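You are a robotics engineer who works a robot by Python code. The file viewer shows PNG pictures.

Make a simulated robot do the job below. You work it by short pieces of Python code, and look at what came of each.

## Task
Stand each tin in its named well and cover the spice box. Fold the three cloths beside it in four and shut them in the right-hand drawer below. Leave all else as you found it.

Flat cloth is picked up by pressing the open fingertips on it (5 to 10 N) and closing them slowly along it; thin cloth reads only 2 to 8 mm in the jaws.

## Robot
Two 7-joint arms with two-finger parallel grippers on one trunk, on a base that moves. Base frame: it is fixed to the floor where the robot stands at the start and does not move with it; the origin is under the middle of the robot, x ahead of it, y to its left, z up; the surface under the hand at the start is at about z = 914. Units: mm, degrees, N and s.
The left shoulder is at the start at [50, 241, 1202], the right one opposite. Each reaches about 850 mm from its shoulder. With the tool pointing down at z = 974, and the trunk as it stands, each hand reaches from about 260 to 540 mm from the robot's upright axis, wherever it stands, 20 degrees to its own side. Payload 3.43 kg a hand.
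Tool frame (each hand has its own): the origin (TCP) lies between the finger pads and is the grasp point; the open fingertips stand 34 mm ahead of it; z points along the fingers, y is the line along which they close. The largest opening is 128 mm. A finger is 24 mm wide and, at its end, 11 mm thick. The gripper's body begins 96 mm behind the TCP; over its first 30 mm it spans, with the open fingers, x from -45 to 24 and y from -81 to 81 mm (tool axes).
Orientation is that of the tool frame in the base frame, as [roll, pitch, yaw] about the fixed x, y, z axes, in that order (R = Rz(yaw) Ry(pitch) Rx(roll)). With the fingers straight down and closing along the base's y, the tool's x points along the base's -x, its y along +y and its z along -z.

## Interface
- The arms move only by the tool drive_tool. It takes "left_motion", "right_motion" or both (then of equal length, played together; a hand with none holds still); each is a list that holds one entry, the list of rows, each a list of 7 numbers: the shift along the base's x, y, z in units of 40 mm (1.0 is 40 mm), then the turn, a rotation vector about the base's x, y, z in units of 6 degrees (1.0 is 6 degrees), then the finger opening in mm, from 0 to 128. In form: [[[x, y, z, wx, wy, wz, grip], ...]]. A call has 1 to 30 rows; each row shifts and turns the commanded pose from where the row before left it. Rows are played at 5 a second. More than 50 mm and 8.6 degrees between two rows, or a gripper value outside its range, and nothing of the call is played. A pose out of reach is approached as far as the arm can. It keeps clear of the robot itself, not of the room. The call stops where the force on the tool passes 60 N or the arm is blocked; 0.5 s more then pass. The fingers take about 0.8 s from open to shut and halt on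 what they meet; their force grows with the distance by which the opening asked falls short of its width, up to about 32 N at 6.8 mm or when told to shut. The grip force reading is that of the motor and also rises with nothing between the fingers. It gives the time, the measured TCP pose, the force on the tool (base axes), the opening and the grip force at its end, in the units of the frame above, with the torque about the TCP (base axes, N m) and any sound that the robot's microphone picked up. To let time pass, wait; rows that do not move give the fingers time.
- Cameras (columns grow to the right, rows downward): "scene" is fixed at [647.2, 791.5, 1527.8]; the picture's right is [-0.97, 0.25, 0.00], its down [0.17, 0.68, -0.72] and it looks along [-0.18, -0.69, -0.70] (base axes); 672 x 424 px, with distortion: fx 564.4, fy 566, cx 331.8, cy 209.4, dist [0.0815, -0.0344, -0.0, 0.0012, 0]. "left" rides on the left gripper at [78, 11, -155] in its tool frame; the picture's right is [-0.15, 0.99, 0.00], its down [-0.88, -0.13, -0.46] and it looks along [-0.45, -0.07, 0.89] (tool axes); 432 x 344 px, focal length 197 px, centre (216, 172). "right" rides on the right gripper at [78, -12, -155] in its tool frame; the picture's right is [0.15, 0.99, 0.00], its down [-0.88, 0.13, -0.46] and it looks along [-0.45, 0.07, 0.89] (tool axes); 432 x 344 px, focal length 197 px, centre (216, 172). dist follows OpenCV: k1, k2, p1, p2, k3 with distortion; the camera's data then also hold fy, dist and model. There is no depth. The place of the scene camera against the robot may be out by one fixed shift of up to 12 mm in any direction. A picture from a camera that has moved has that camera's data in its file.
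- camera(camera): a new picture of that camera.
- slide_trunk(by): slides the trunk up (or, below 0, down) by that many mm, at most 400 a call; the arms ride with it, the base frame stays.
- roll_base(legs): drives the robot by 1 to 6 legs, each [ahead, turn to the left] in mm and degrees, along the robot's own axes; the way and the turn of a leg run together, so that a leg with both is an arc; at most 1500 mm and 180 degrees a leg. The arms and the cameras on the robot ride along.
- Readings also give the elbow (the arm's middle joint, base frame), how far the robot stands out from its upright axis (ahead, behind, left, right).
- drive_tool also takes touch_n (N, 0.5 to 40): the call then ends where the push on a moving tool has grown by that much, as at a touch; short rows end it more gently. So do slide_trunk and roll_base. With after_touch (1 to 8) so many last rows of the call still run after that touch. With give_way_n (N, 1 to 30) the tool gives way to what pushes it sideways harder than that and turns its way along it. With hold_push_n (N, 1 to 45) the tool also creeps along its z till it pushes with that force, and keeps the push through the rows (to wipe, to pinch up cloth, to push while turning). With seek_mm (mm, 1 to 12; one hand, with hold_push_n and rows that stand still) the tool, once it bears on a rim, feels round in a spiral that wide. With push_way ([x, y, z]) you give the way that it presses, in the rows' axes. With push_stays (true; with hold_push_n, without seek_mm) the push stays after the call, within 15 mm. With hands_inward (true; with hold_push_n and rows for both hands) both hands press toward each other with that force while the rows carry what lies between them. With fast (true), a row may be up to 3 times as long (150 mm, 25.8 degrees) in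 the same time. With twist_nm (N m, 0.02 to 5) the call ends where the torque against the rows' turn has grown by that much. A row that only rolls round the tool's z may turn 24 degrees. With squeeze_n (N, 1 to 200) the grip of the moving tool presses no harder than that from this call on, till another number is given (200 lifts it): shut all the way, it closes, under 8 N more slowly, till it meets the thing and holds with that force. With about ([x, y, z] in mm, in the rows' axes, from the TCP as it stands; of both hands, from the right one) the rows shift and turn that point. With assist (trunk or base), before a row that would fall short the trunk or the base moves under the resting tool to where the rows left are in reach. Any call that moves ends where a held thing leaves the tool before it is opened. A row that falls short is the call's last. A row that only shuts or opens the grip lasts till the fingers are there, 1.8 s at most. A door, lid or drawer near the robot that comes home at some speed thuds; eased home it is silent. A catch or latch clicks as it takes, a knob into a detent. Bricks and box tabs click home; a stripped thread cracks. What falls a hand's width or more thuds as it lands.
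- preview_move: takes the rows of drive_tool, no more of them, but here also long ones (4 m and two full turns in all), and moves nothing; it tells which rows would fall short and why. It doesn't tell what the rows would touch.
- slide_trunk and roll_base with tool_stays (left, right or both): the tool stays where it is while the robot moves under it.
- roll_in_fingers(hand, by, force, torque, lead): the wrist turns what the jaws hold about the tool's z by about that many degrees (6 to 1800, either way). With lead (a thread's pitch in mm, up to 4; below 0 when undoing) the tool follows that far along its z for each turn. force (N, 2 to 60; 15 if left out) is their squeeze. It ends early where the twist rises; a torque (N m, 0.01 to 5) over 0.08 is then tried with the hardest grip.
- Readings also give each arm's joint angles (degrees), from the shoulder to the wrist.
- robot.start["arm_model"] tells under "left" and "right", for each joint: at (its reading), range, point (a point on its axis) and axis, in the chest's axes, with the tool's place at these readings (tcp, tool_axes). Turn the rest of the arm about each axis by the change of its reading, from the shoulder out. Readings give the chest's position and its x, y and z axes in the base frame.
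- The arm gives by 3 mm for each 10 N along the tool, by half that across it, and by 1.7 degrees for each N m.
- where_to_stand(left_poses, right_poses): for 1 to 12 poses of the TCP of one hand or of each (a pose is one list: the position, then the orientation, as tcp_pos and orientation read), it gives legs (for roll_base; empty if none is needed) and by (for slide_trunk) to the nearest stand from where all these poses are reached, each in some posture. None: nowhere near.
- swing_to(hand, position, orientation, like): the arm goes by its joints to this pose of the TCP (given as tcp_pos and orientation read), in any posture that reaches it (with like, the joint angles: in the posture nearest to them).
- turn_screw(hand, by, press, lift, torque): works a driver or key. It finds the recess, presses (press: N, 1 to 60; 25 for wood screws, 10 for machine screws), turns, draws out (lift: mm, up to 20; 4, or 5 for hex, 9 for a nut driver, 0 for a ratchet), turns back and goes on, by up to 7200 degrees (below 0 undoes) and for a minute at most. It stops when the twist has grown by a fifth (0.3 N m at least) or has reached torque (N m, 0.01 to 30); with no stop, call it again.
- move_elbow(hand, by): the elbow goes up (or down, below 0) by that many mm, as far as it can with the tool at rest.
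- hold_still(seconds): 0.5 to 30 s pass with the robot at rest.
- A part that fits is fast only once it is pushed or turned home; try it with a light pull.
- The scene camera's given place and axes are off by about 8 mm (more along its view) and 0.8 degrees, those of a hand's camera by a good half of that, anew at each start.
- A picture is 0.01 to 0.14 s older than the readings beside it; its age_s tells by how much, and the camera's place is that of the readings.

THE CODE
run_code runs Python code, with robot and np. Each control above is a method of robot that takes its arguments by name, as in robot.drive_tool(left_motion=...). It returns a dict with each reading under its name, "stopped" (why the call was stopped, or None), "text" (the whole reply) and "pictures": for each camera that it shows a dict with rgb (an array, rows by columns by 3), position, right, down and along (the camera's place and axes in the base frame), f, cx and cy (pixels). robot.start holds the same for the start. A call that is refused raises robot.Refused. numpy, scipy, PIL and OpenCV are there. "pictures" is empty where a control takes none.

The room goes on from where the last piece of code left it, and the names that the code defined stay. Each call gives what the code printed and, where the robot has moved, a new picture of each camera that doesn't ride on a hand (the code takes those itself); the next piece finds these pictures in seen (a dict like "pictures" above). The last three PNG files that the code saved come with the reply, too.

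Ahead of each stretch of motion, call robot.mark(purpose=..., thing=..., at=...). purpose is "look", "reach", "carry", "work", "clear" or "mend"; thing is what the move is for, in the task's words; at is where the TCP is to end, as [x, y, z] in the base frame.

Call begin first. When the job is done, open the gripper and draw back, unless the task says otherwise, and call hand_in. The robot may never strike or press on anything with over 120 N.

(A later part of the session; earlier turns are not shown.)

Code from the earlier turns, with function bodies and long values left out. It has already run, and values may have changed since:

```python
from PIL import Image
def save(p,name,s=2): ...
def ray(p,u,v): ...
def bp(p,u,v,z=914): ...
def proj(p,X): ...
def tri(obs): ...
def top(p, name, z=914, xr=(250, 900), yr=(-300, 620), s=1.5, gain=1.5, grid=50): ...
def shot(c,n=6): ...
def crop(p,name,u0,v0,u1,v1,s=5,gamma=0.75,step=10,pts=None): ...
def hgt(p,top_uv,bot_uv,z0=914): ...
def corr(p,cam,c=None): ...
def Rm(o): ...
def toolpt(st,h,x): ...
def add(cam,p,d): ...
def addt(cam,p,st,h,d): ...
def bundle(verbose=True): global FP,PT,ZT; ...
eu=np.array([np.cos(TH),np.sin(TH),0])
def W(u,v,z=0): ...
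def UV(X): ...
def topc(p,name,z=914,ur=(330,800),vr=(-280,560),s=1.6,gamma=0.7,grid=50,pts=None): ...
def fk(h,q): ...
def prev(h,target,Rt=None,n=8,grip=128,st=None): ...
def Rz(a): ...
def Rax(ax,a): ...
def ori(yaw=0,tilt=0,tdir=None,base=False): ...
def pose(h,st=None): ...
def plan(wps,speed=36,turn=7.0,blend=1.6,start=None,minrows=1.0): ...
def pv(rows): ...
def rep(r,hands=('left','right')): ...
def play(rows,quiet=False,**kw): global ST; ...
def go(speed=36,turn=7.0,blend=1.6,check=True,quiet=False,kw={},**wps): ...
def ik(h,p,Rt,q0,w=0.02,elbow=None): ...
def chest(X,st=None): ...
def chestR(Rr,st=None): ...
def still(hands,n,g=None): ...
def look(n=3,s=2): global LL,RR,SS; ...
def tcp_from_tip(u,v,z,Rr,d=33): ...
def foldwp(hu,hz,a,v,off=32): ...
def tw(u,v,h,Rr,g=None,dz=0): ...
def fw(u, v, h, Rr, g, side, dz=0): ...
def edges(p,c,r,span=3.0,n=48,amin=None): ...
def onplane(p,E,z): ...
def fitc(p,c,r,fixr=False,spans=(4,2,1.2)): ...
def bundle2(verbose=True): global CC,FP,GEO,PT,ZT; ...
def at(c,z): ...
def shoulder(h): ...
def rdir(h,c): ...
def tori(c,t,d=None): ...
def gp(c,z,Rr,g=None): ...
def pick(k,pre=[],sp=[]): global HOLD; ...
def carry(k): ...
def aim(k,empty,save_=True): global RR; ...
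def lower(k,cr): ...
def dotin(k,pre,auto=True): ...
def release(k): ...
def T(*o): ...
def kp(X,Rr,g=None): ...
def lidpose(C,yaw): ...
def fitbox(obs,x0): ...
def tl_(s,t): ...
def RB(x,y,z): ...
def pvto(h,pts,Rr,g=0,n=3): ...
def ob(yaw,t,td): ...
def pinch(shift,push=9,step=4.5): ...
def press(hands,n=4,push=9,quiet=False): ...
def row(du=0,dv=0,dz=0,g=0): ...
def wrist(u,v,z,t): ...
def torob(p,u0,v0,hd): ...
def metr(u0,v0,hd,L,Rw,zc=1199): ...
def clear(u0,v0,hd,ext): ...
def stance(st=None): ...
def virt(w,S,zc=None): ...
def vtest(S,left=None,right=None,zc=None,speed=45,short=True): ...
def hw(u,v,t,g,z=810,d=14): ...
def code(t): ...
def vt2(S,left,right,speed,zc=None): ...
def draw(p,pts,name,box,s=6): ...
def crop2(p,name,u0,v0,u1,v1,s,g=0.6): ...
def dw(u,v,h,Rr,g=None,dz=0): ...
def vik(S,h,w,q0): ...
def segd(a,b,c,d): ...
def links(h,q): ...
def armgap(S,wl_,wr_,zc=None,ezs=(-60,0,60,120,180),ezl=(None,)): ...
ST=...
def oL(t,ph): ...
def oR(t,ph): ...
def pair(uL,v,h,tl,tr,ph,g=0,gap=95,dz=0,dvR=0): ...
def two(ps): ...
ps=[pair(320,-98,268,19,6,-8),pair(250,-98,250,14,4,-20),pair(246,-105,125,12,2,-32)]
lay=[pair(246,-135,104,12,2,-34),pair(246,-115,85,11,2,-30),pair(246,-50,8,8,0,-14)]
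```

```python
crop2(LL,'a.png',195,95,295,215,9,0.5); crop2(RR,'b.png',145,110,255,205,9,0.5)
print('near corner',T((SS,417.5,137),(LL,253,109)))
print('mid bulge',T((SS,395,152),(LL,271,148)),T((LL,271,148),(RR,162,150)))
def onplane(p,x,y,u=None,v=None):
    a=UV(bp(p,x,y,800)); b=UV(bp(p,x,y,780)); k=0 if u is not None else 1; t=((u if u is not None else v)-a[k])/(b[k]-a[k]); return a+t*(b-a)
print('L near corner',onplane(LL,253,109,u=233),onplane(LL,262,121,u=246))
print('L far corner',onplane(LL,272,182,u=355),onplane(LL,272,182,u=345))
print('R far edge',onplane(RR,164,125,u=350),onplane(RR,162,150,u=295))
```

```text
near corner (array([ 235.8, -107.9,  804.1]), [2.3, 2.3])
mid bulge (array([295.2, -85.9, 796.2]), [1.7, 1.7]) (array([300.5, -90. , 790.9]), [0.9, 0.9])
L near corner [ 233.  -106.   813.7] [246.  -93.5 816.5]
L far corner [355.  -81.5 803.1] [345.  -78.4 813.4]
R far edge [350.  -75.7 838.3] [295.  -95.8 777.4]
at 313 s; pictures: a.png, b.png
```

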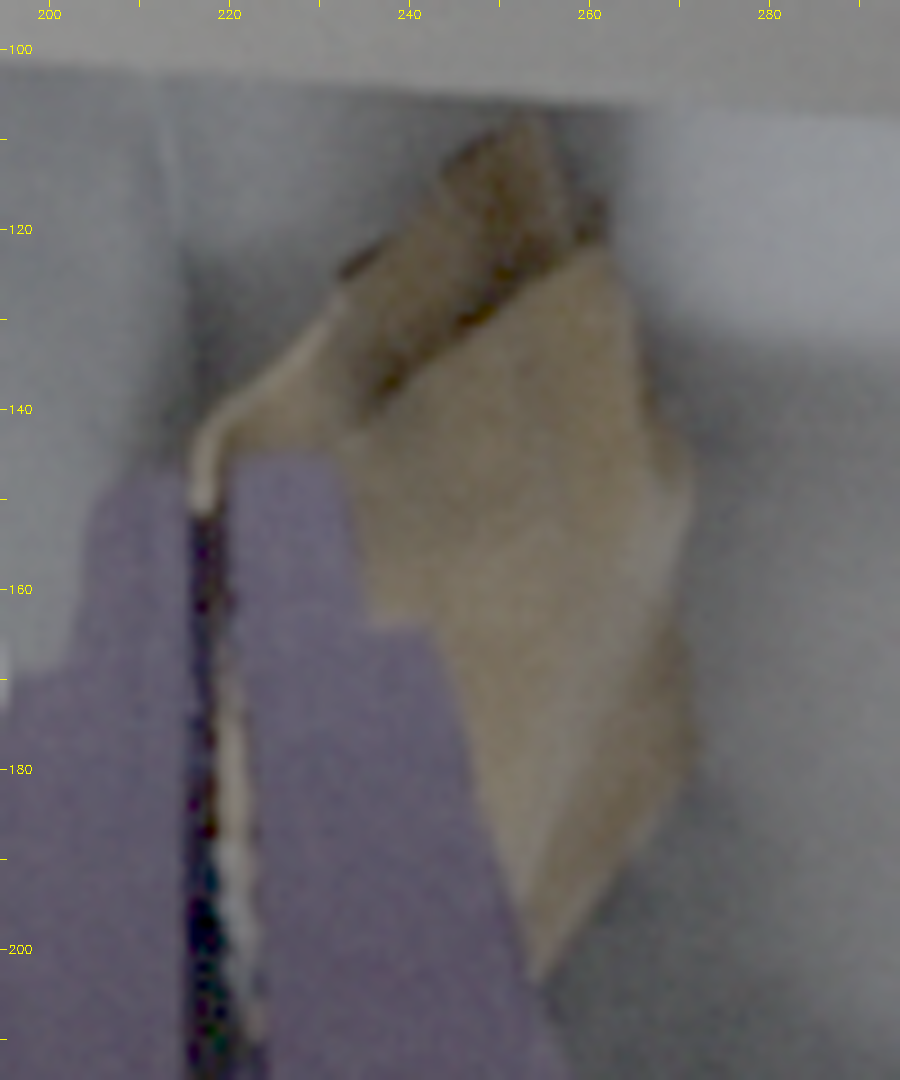

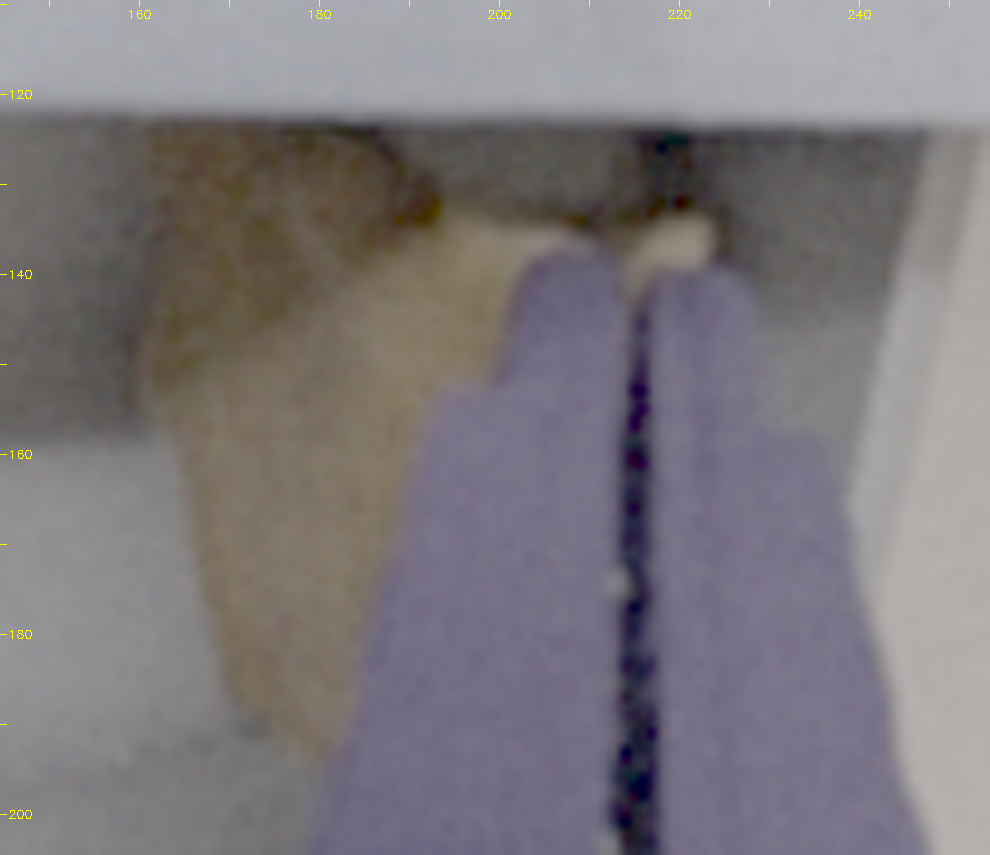

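```python
s1=[pair(246,-172,119,12,2,-32),pair(246,-172,106,12,2,-32),pair(246,-135,98,12,2,-32),pair(246,-105,79,11,2,-29)]
r=go(**two(s1),speed=[17,8,10,10],turn=5,blend=1.0)
look(3)
crop2(LL,'a.png',150,95,295,215,8,0.5); crop2(RR,'b.png',145,90,275,205,8,0.5)
```

```text
t=316.4 stopped: None base [12.8, 206.6, -24.3] chest z 1198.7
  left uvz [239.6 -88.9 884.5] ori [-150.6, 9.9, -169.4] F [2.0, 0.5, 0.0] w 3.2 gf 4.8 q [76, -5, -102, 110, 42, -80, 154]
  right uvz [339.7 -88.9 883.9] ori [151.1, -1.9, 6.2] F [0.1, -1.0, -0.4] w 2.0 gf 32.2 q [107, 4, -128, 107, -96, 77, 72]
  >> ["left joints allow a turn about the tool's z of: [120.0, -60.0]", "right joints allow a turn about the tool's z of: [100.0, -240.0]", 'stops so far: 1']
at 317 s; pictures: scene, hands.png, a.png, b.png
```

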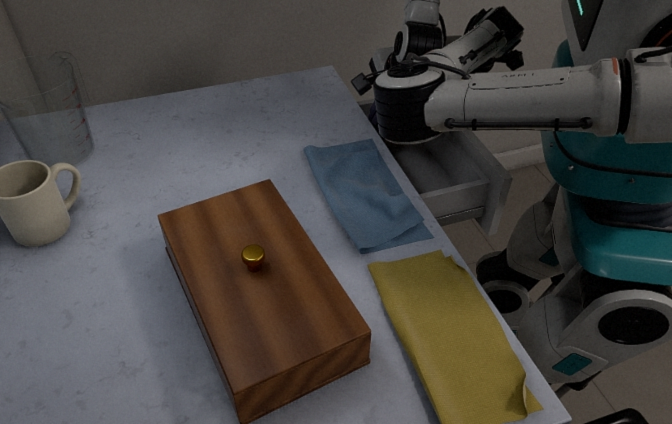

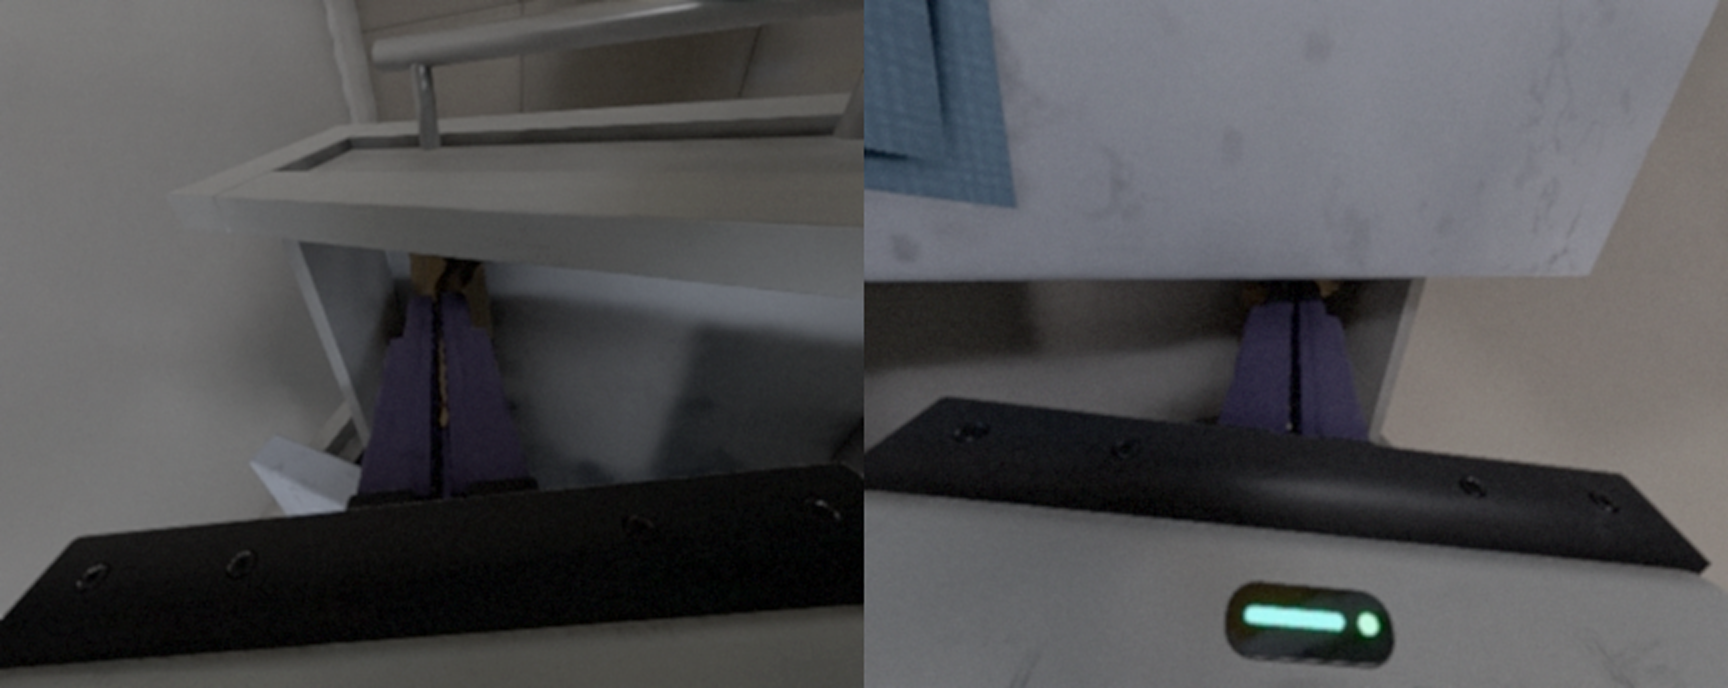

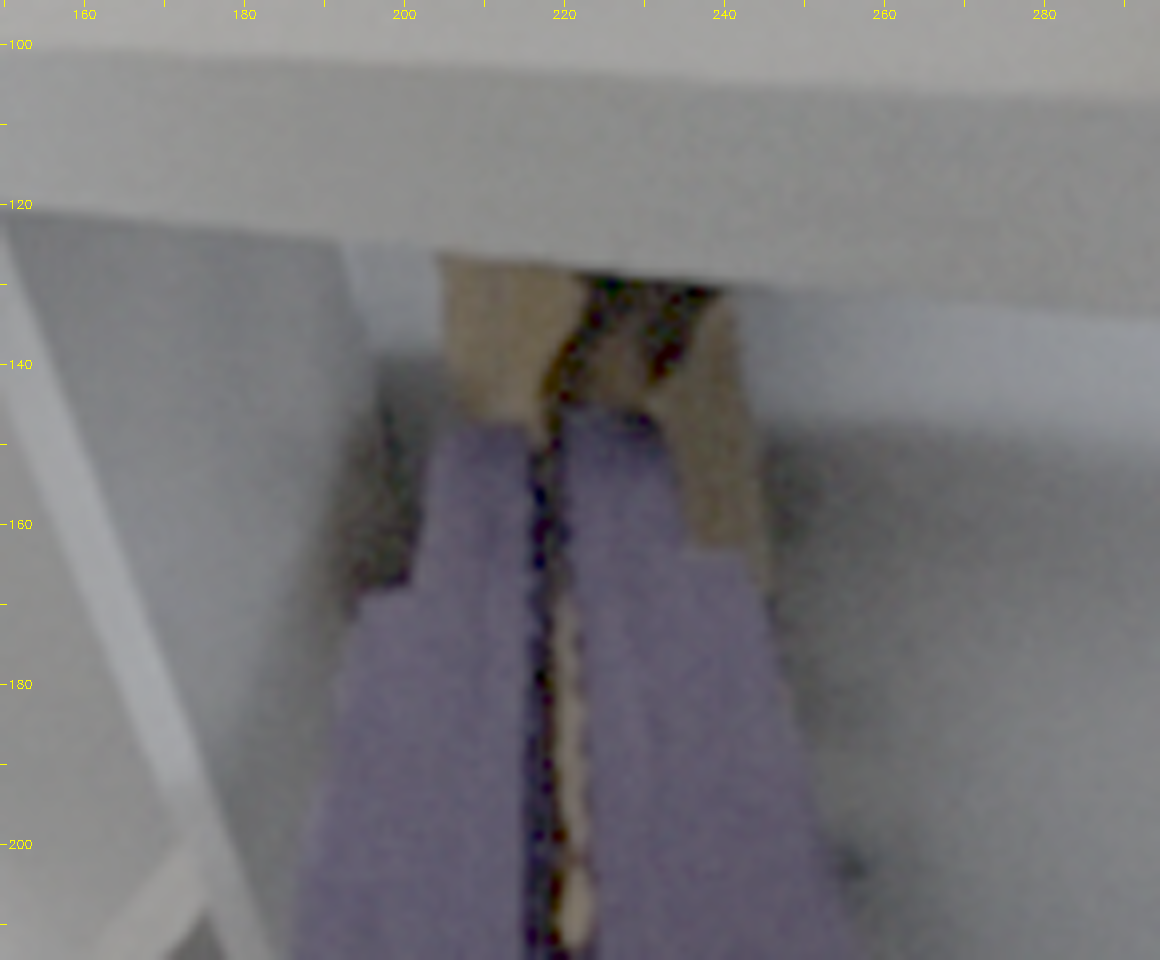

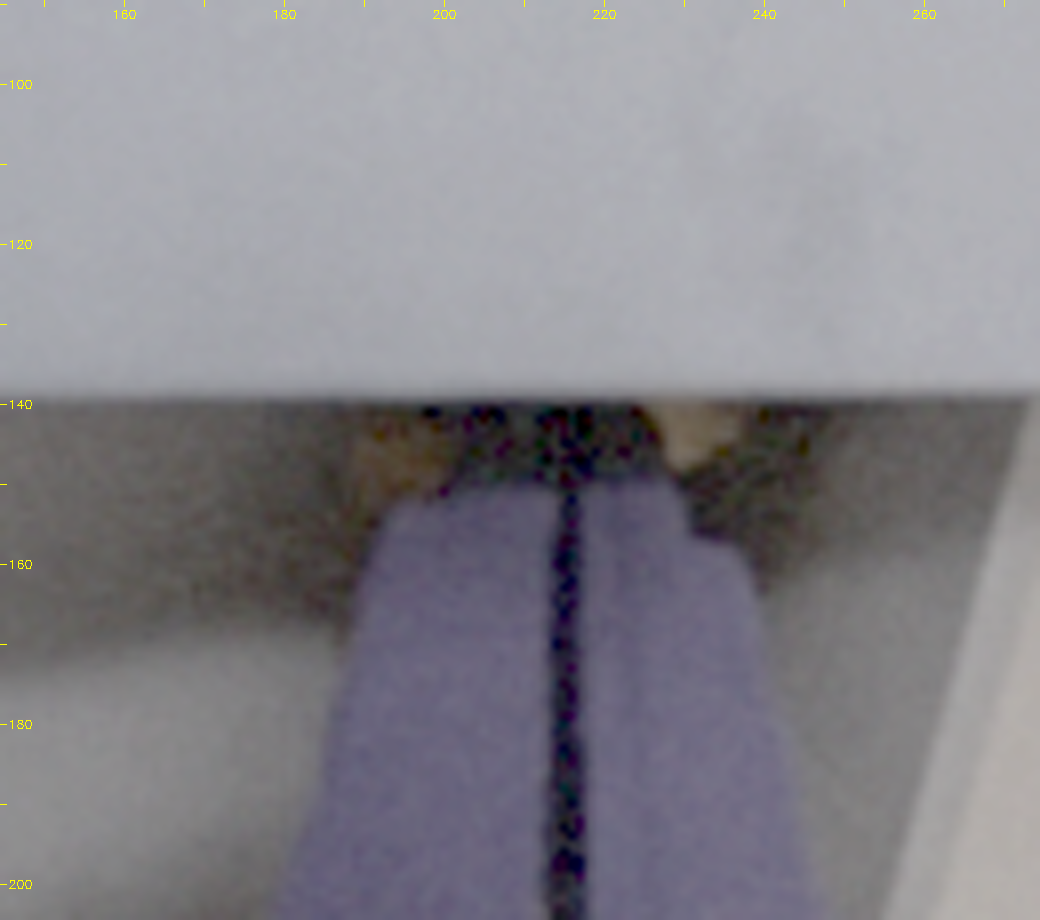

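```python
print(UV(bp(LL,205,130,778)),UV(bp(LL,243,140,785)))
s2=[pair(246,-72,42,10,2,-22),pair(246,-50,9,8,2,-15)]
r=go(**two(s2),speed=[11,9],turn=4,blend=1.0)
look(3)
crop2(LL,'a.png',100,95,295,235,7,0.5); crop2(SS,'b.png',345,60,520,220,6,0.6)
```

```text
[ 264.1 -169.9  778. ] [ 268.  -109.4  785. ]
t=319.4 stopped: None base [12.8, 206.6, -24.3] chest z 1199.7
  left uvz [241.6 -41.7 817.5] ori [-164.8, 7.4, -173.0] F [2.7, -0.2, 0.7] w 3.2 gf 4.5 q [72, -3, -106, 105, 51, -78, 146]
  right uvz [339.2 -42.  817.5] ori [164.8, -1.9, 5.5] F [-0.4, -0.8, 3.0] w 1.8 gf 32.3 q [97, 5, -127, 104, -100, 67, 71]
  >> ["left joints allow a turn about the tool's z of: [140.0, -70.0]", "right joints allow a turn about the tool's z of: [100.0, -240.0]", 'stops so far: 1']
at 319 s; pictures: scene, hands.png, a.png, b.png
```

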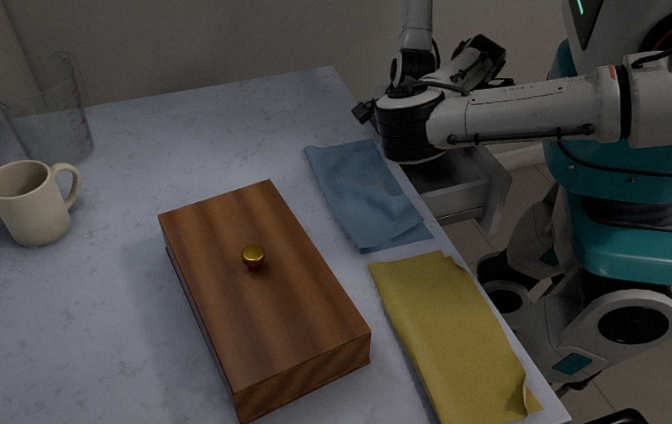

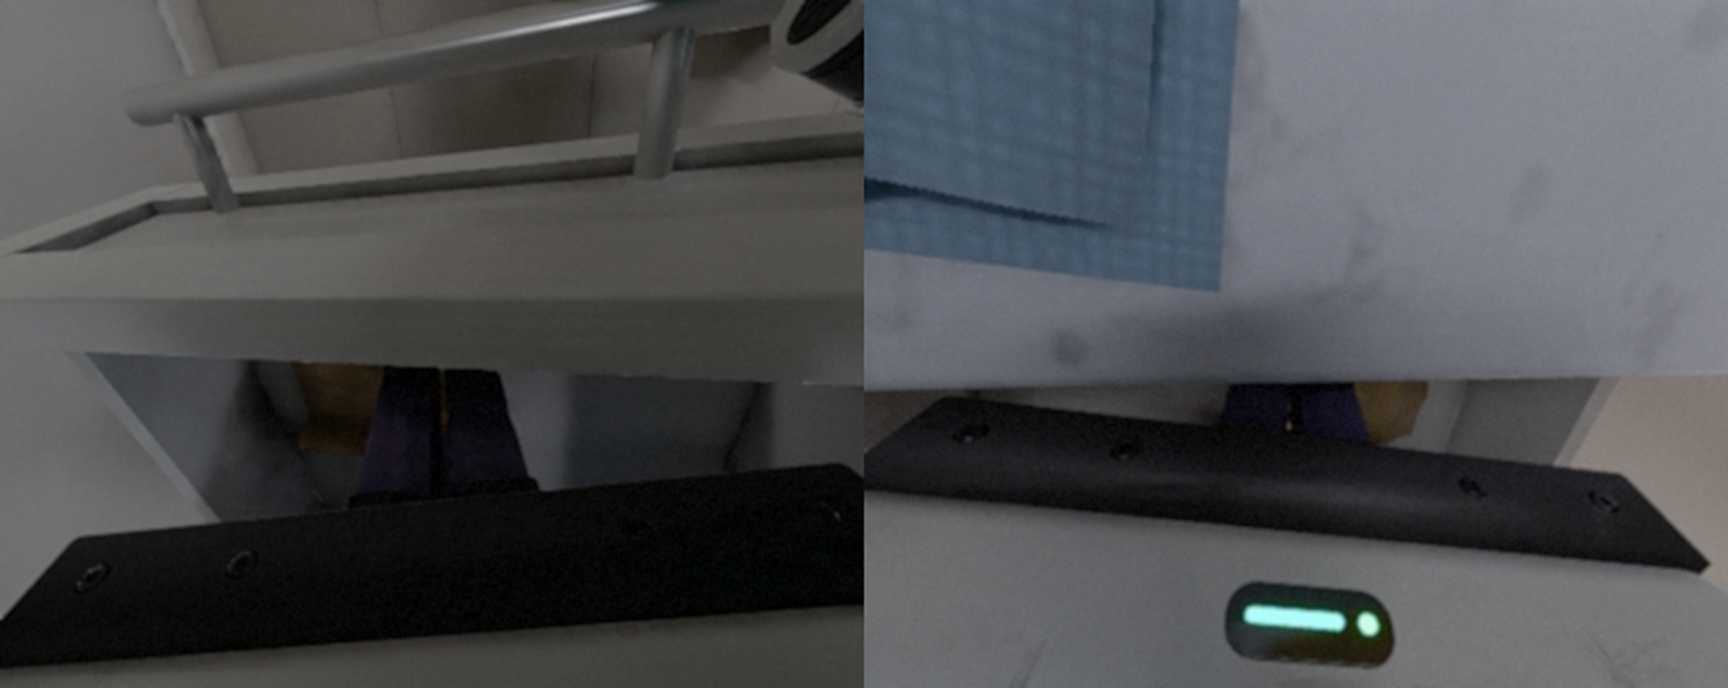

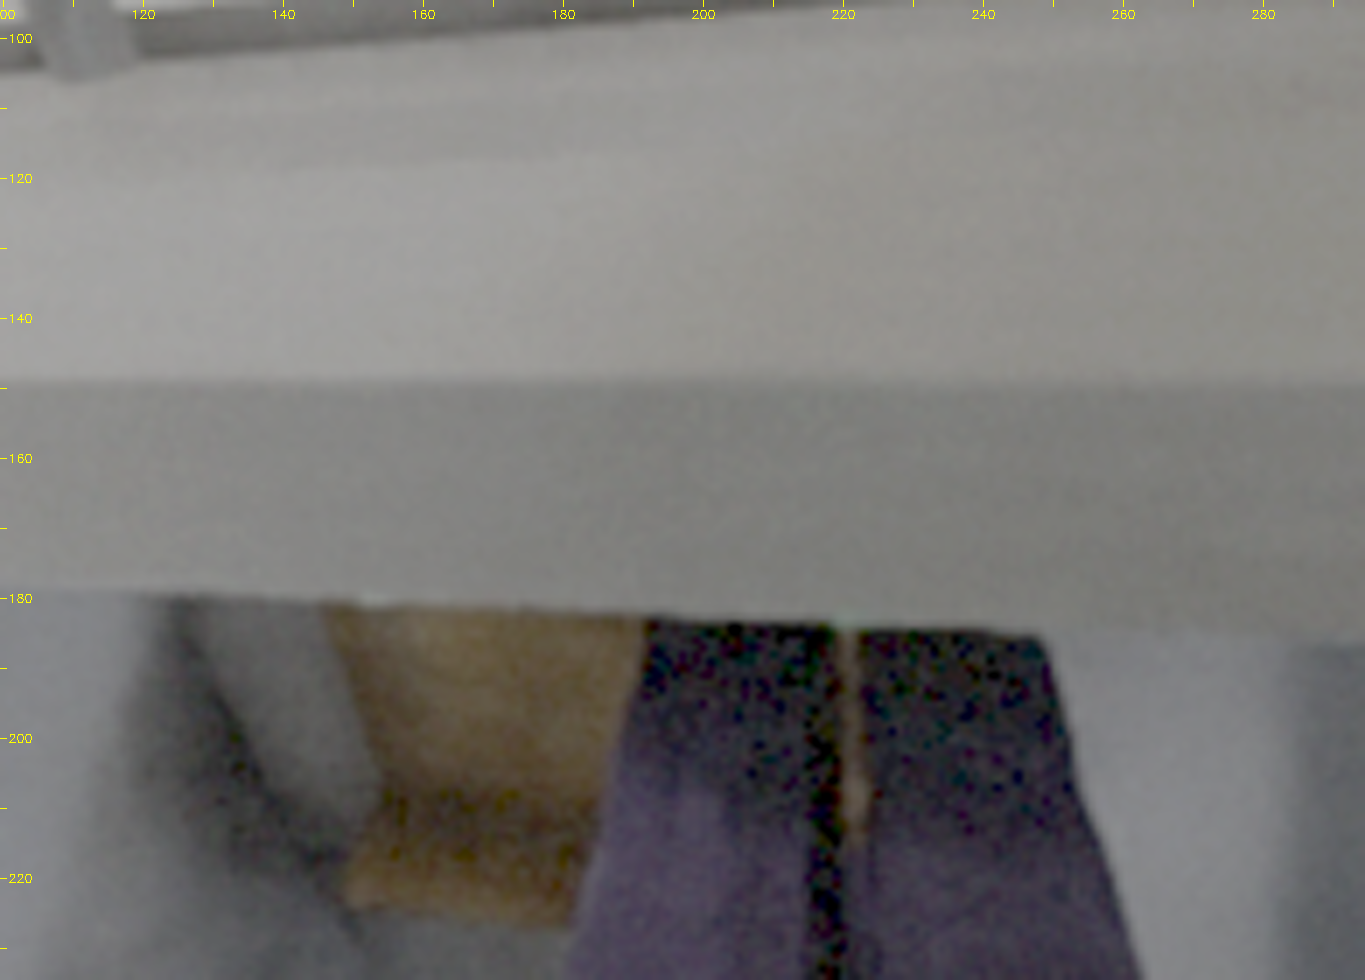

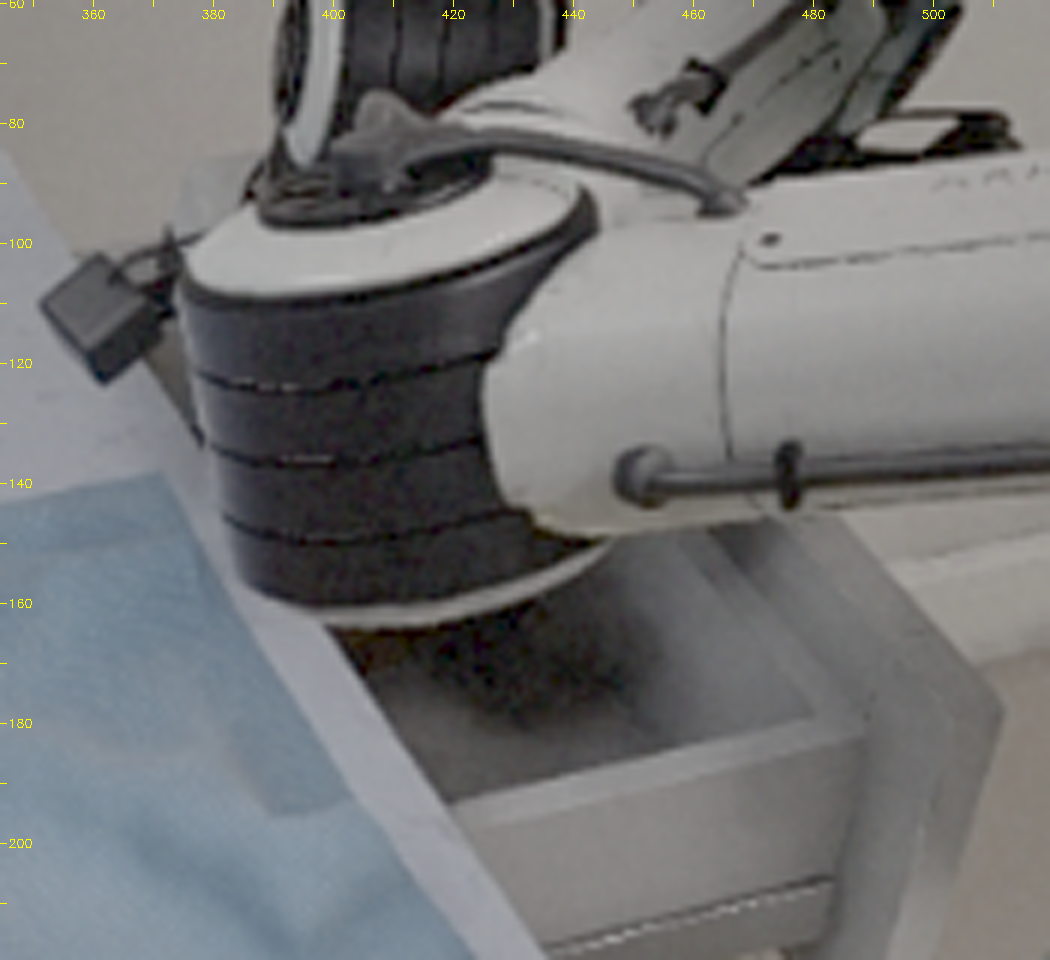

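```python
print(UV(bp(LL,147,182,780)),UV(bp(LL,150,223,786)))
robot.mark(purpose='clear',thing='tan cloth',at=[float(x) for x in pair(300,-10,200,6,2,0)[0][0]])
rel=[row(g=13),row(0,5,0,20),row(0,5,0,24),row(0,8,0.5,24),row(0,8,4,24),row(0,5,14,26)]
r=play({'left':rel,'right':rel},quiet=True)
up=[pair(248,-5,90,8,2,-8,30),pair(256,0,165,8,2,-2,30),pair(320,15,195,8,2,0,30)]
r=go(**two(up),speed=[26,30,30],turn=6)
look(3)
a=topc(LL,None,z=780,ur=(200,400),vr=(-210,115),s=4,gamma=0.5,grid=50)
Image.fromarray(a).save('top.png')
```

```text
[ 286.3 -151.7  780. ] [ 360.6 -172.7  786. ]
t=328.8 stopped: None base [12.8, 206.6, -24.3] chest z 1197.6
  left uvz [ 315.8   15.3 1004.9] ori [-179.9, 7.7, -174.9] F [1.3, 1.5, 0.2] w 29.2 gf 0.0 q [94, 7, -86, 109, 90, -98, 132]
  right uvz [ 413.9   15.6 1004.1] ori [-179.9, -1.8, 5.1] F [-1.1, 1.5, -0.7] w 30.0 gf 0.1 q [109, 8, -104, 92, -72, 77, 50]
  >> ["left joints allow a turn about the tool's z of: [140.0, -40.0]", "right joints allow a turn about the tool's z of: [150.0, -220.0]", 'stops so far: 1']
at 329 s; pictures: scene, hands.png, top.png
```

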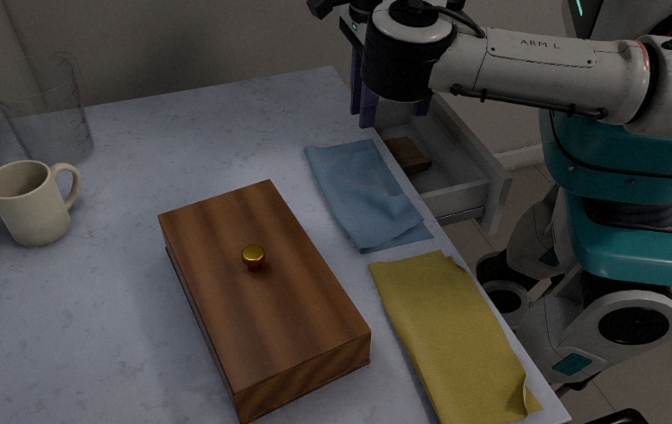

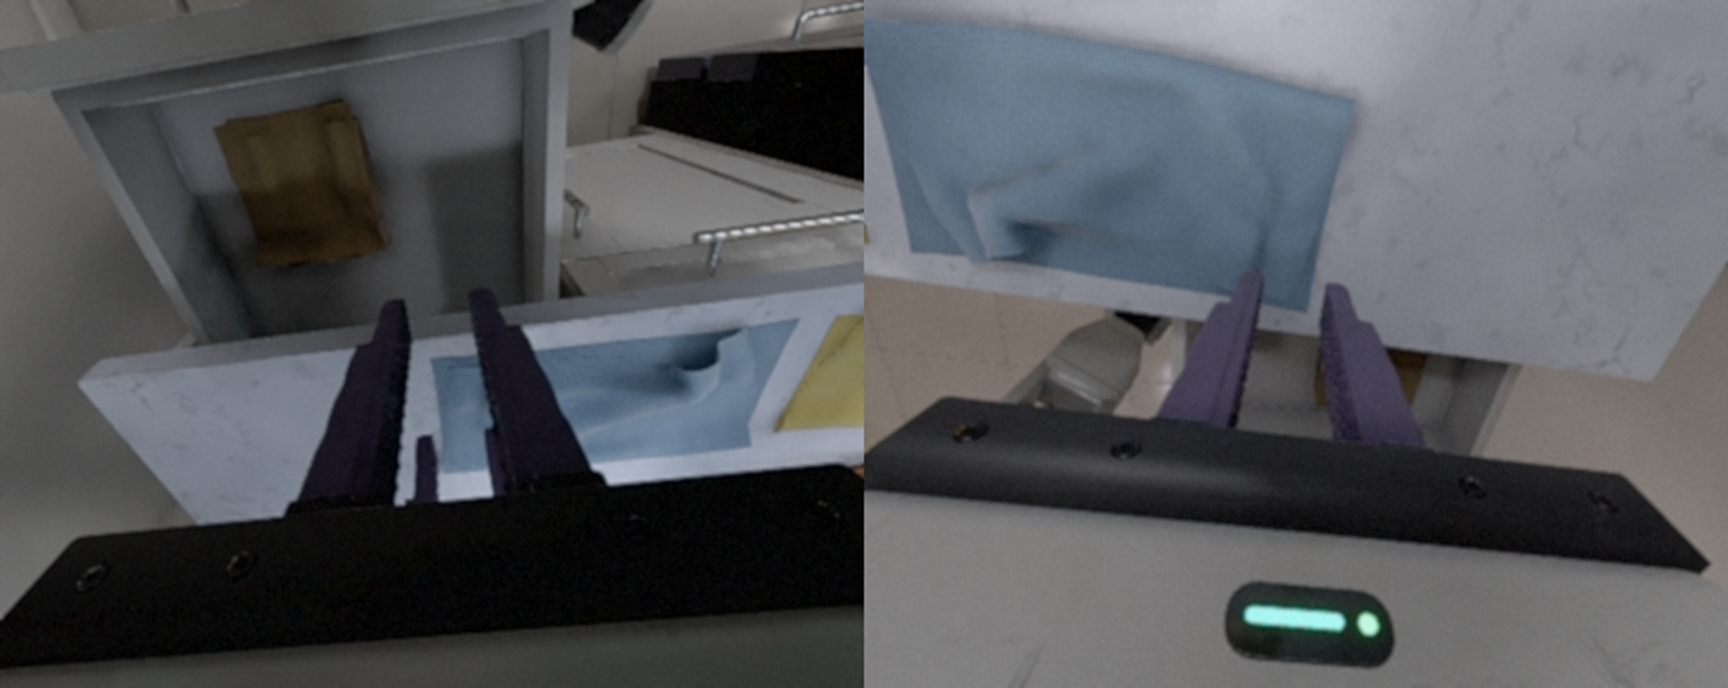

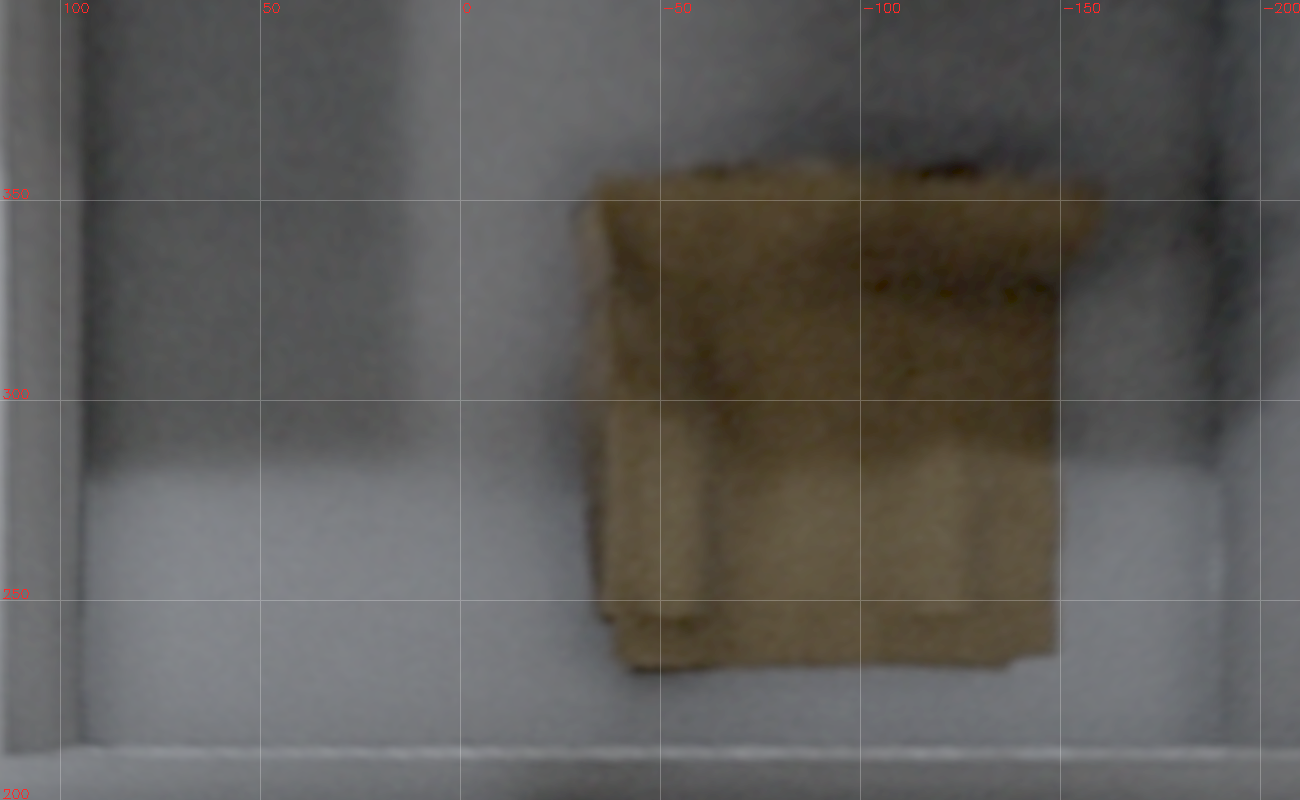

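```python
a=topc(LL,None,z=916,ur=(365,540),vr=(-20,280),s=4,gamma=0.7,grid=25)
b=topc(RR,None,z=916,ur=(365,540),vr=(-20,280),s=4,gamma=0.8,grid=25)
Image.fromarray(np.concatenate([a,b],0)).save('top.png')
qL=ST['left_joint angles']; qR=ST['right_joint angles']
for S in [stance(),(31,205,-20),(31,205,-12)]:
    print(np.round(S),'clr %.0f'%clear(*S,229),armgap(S,tw(405,125,5,ori(0,14)),tw(502,125,5,ori(-180,4,0))),vt2(S,[tw(405,125,30,ori(0,14),30),tw(405,125,5,ori(0,14),30),tw(405,125,135,ori(0,14),0)],[tw(502,125,30,ori(-180,4,0),30),tw(502,125,5,ori(-180,4,0),30),tw(502,125,135,ori(-180,4,0),0)],[20,12,12]))
```

```text
[ 31. 205. -29.] clr 45 -58:91 0:98 59:98 92:96 97:96!  yL=83 j2L=31 right  20, 21 (row 20:  the robot's body; short by 9.0  /21
[ 31 205 -20] clr 44 -58:107 0:113 59:113 118:110 154:102  yL=32 j2L=20 ok/18
[ 31 205 -12] clr 28 -58:117 0:122 60:123 119:121 174:112  yL=-13 j2L=12 ok/16
at 329 s; pictures: scene, top.png
```

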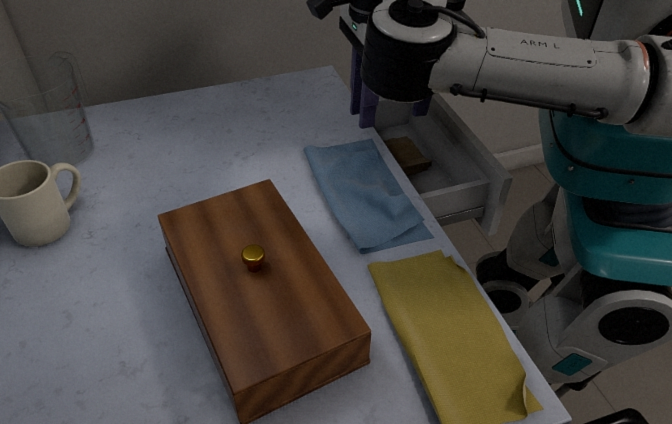

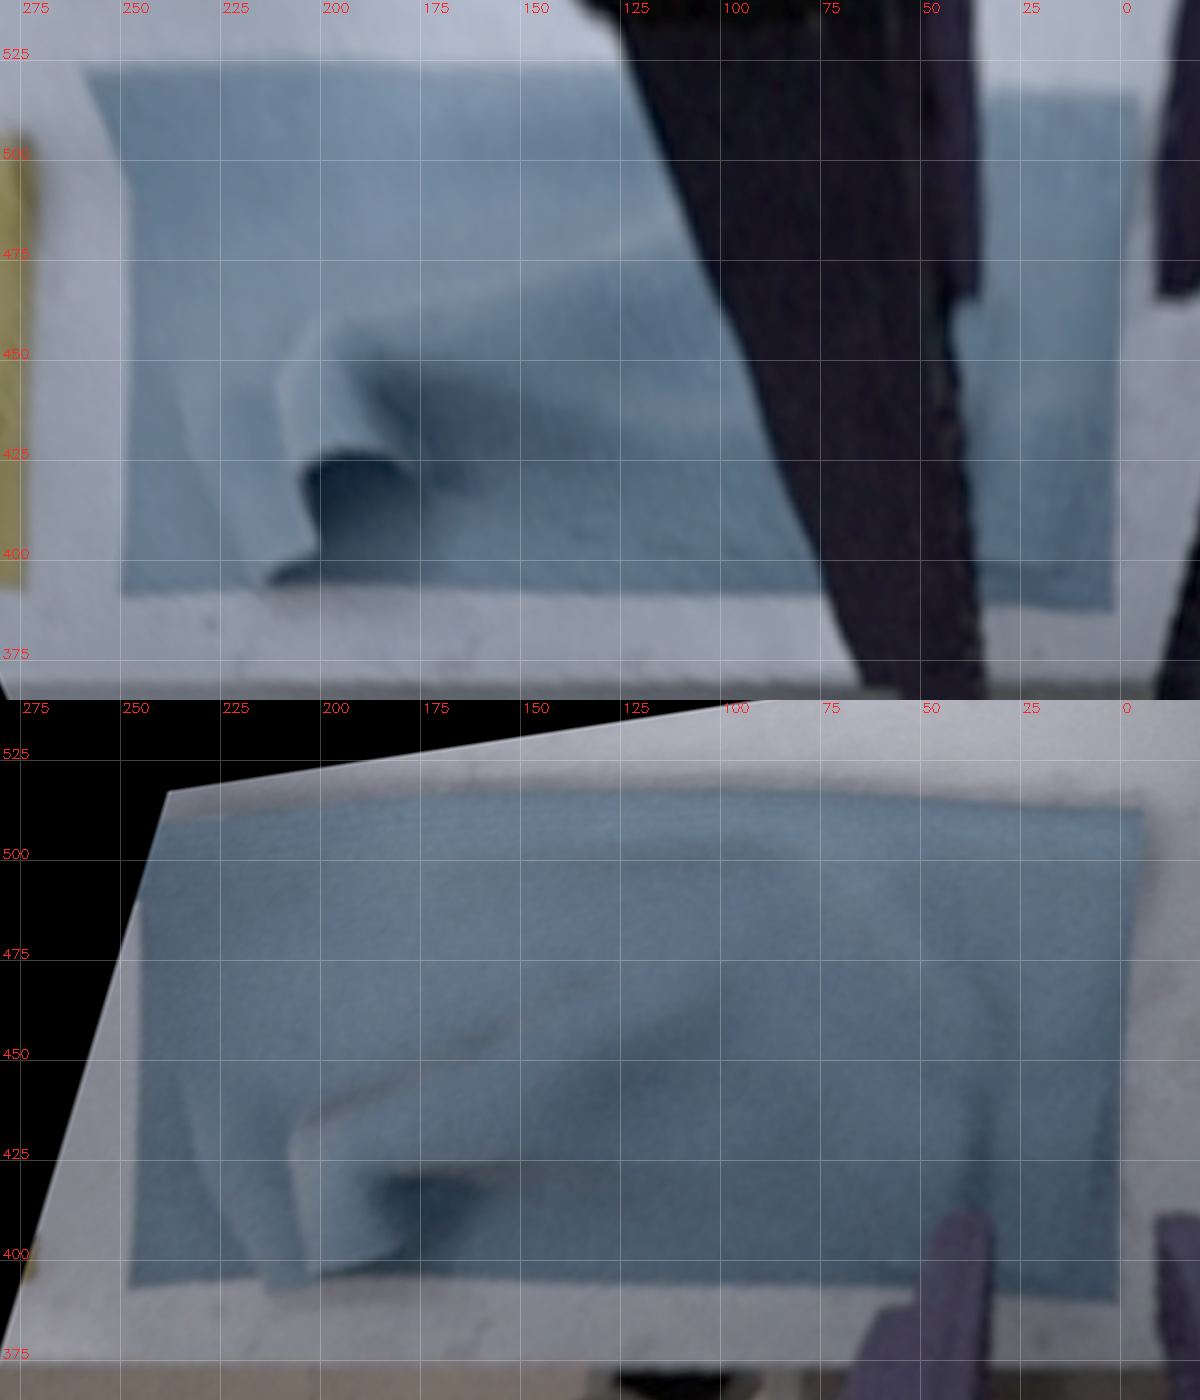

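```python
for S in [(31,205,-24),(31,205,-21),(31,205,-18)]:
    print(S,'clr %.0f'%clear(*S,229))
    B1=[pair(320,60,268,14,4,-5),pair(250,0,250,12,3,-12),pair(246,-40,130,11,2,-20),pair(246,-55,105,11,2,-20),pair(246,-15,94,11,2,-20),pair(246,40,42,10,2,-12),pair(246,70,9,8,2,-2)]
    for p in B1[2:]: print('   ',armgap(S,*p,ezs=(0,60,120)),torob(UV(p[0][0]-p[0][1][:,2]*236),*S).round())
    d=two(B1); print(vt2(S,d['left'],d['right'],[45,30,25,15,15,15,15]))
```

```text
(31, 205, -24) clr 45
    0:82 60:82 119:82  yL=-73 j2L=-6 [212. -75.]
    0:86 60:86 119:86  yL=-87 j2L=-8 [219. -88.]
    0:78 60:78 119:78  yL=-50 j2L=-3 [202. -52.]
    0:76 59:76 119:76  yL=-31 j2L=1 [198. -32.]
    0:79 59:79 118:79  yL=-41 j2L=-0 [213. -43.]
left  4, 5, 19, 20 (row 4:  the robot's body; short by 7.0  /23
(31, 205, -21) clr 45
    0:87 60:87 119:87  yL=-84 j2L=-8 [208. -86.]
    0:90 60:90 119:90  yL=-98 j2L=-10 [ 214. -100.]
    0:83 60:83 119:83  yL=-61 j2L=-5 [199. -62.]
    0:81 59:81 119:81  yL=-41 j2L=-2 [197. -42.]
    0:83 59:83 118:83  yL=-52 j2L=-3 [211. -54.]
left  4, 5, 20 (row 4:  the robot's body; short by 15.0  /23
(31, 205, -18) clr 41
    0:91 60:91 119:91  yL=-95 j2L=-10 [203. -97.]
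    0:95 60:95 119:95  yL=-109 j2L=-12 [ 208. -111.]
    0:88 60:88 119:88  yL=-71 j2L=-7 [196. -73.]
    0:86 59:86 119:86  yL=-51 j2L=-4 [194. -53.]
    0:87 59:87 118:87  yL=-63 j2L=-5 [208. -65.]
left  4, 5, 6, 20 (row 4:  the robot's body; short by 18.0  /23
at 329 s; pictures: scene
```

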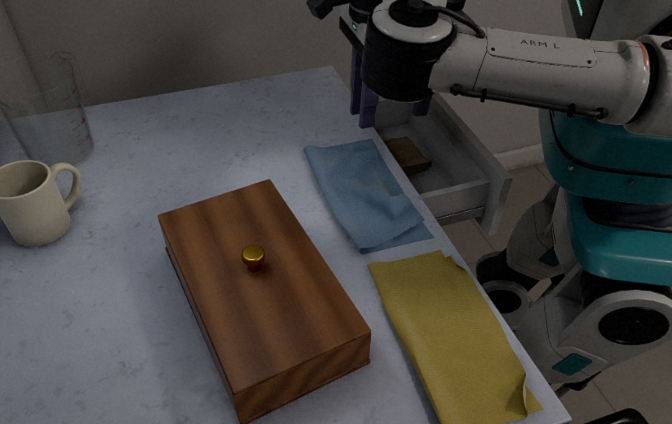

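```python
S=(-18,230,-20)
B1=[pair(320,60,268,14,4,-5),pair(250,0,250,12,3,-12),pair(246,-40,130,11,2,-20),pair(246,-55,105,11,2,-20),pair(246,-15,94,11,2,-20),pair(246,40,42,10,2,-12),pair(246,70,9,8,2,-2)]
d=two(B1); t1=vt2(S,d['left'],d['right'],[45,30,25,15,15,15,15]); print(t1)
A=ori(0,16); B=ori(-180,7,0)
t2=vt2(S,[tw(407,125,30,A,30),tw(407,125,5,A,30),tw(407,125,135,A,0)],[tw(503,125,30,B,30),tw(503,125,5,B,30),tw(503,125,135,B,0)],[20,12,12]); print(t2)
if t1.startswith('ok') and t2.startswith('ok'):
    robot.mark(purpose='reach',thing='blue cloth',at=[float(x) for x in tw(407.5,125,4,A)[0]])
    ST=robot.roll_base(legs=[[-48,9]]); rep(ST); print(stance())
    r=go(left=[tw(405,125,32,A,30)],right=[tw(502,124,32,B,30)],speed=22)
    look(3)
    a=topc(LL,None,z=916,ur=(365,540),vr=(-20,280),s=4,gamma=0.7,grid=25)
    b=topc(RR,None,z=916,ur=(365,540),vr=(-20,280),s=4,gamma=0.8,grid=25)
    Image.fromarray(np.concatenate([a,b],0)).save('top.png')
```

```text
ok/23
ok/19
t=330.1 stopped: None base [-31.3, 221.8, -15.6] chest z 1197.6
  left uvz [ 297.4   81.5 1004.8] ori [-179.9, 7.8, -166.1] F [0.9, 1.0, 0.5] w 29.2 gf 0.0 q [94, 7, -86, 109, 90, -98, 132]
  right uvz [ 395.2   95.9 1004.4] ori [-180.0, -1.9, 13.8] F [-1.1, 0.9, -0.2] w 30.0 gf 0.0 q [109, 8, -104, 92, -72, 77, 50]
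  >> ['stops so far: 1']
(-11.732628042913797, 223.69013263710724, -20.63)
t=332.1 stopped: None base [-31.5, 221.9, -15.6] chest z 1197.6
  left uvz [395.3 125.2 977.4] ori [-179.8, 16.0, -174.8] F [0.6, -0.1, 1.4] w 29.2 gf 0.1 q [93, 20, -92, 113, 78, -94, 113]
  right uvz [497.5 123.6 978.6] ori [179.9, -6.7, 5.2] F [-0.9, 0.4, 0.8] w 30.0 gf 0.0 q [102, -6, -106, 64, -76, 76, 47]
  >> ["left joints allow a turn about the tool's z of: [150.0, -60.0]", "right joints allow a turn about the tool's z of: [130.0, -220.0]", 'stops so far: 1']
at 332 s; pictures: scene, hands.png, top.png
```

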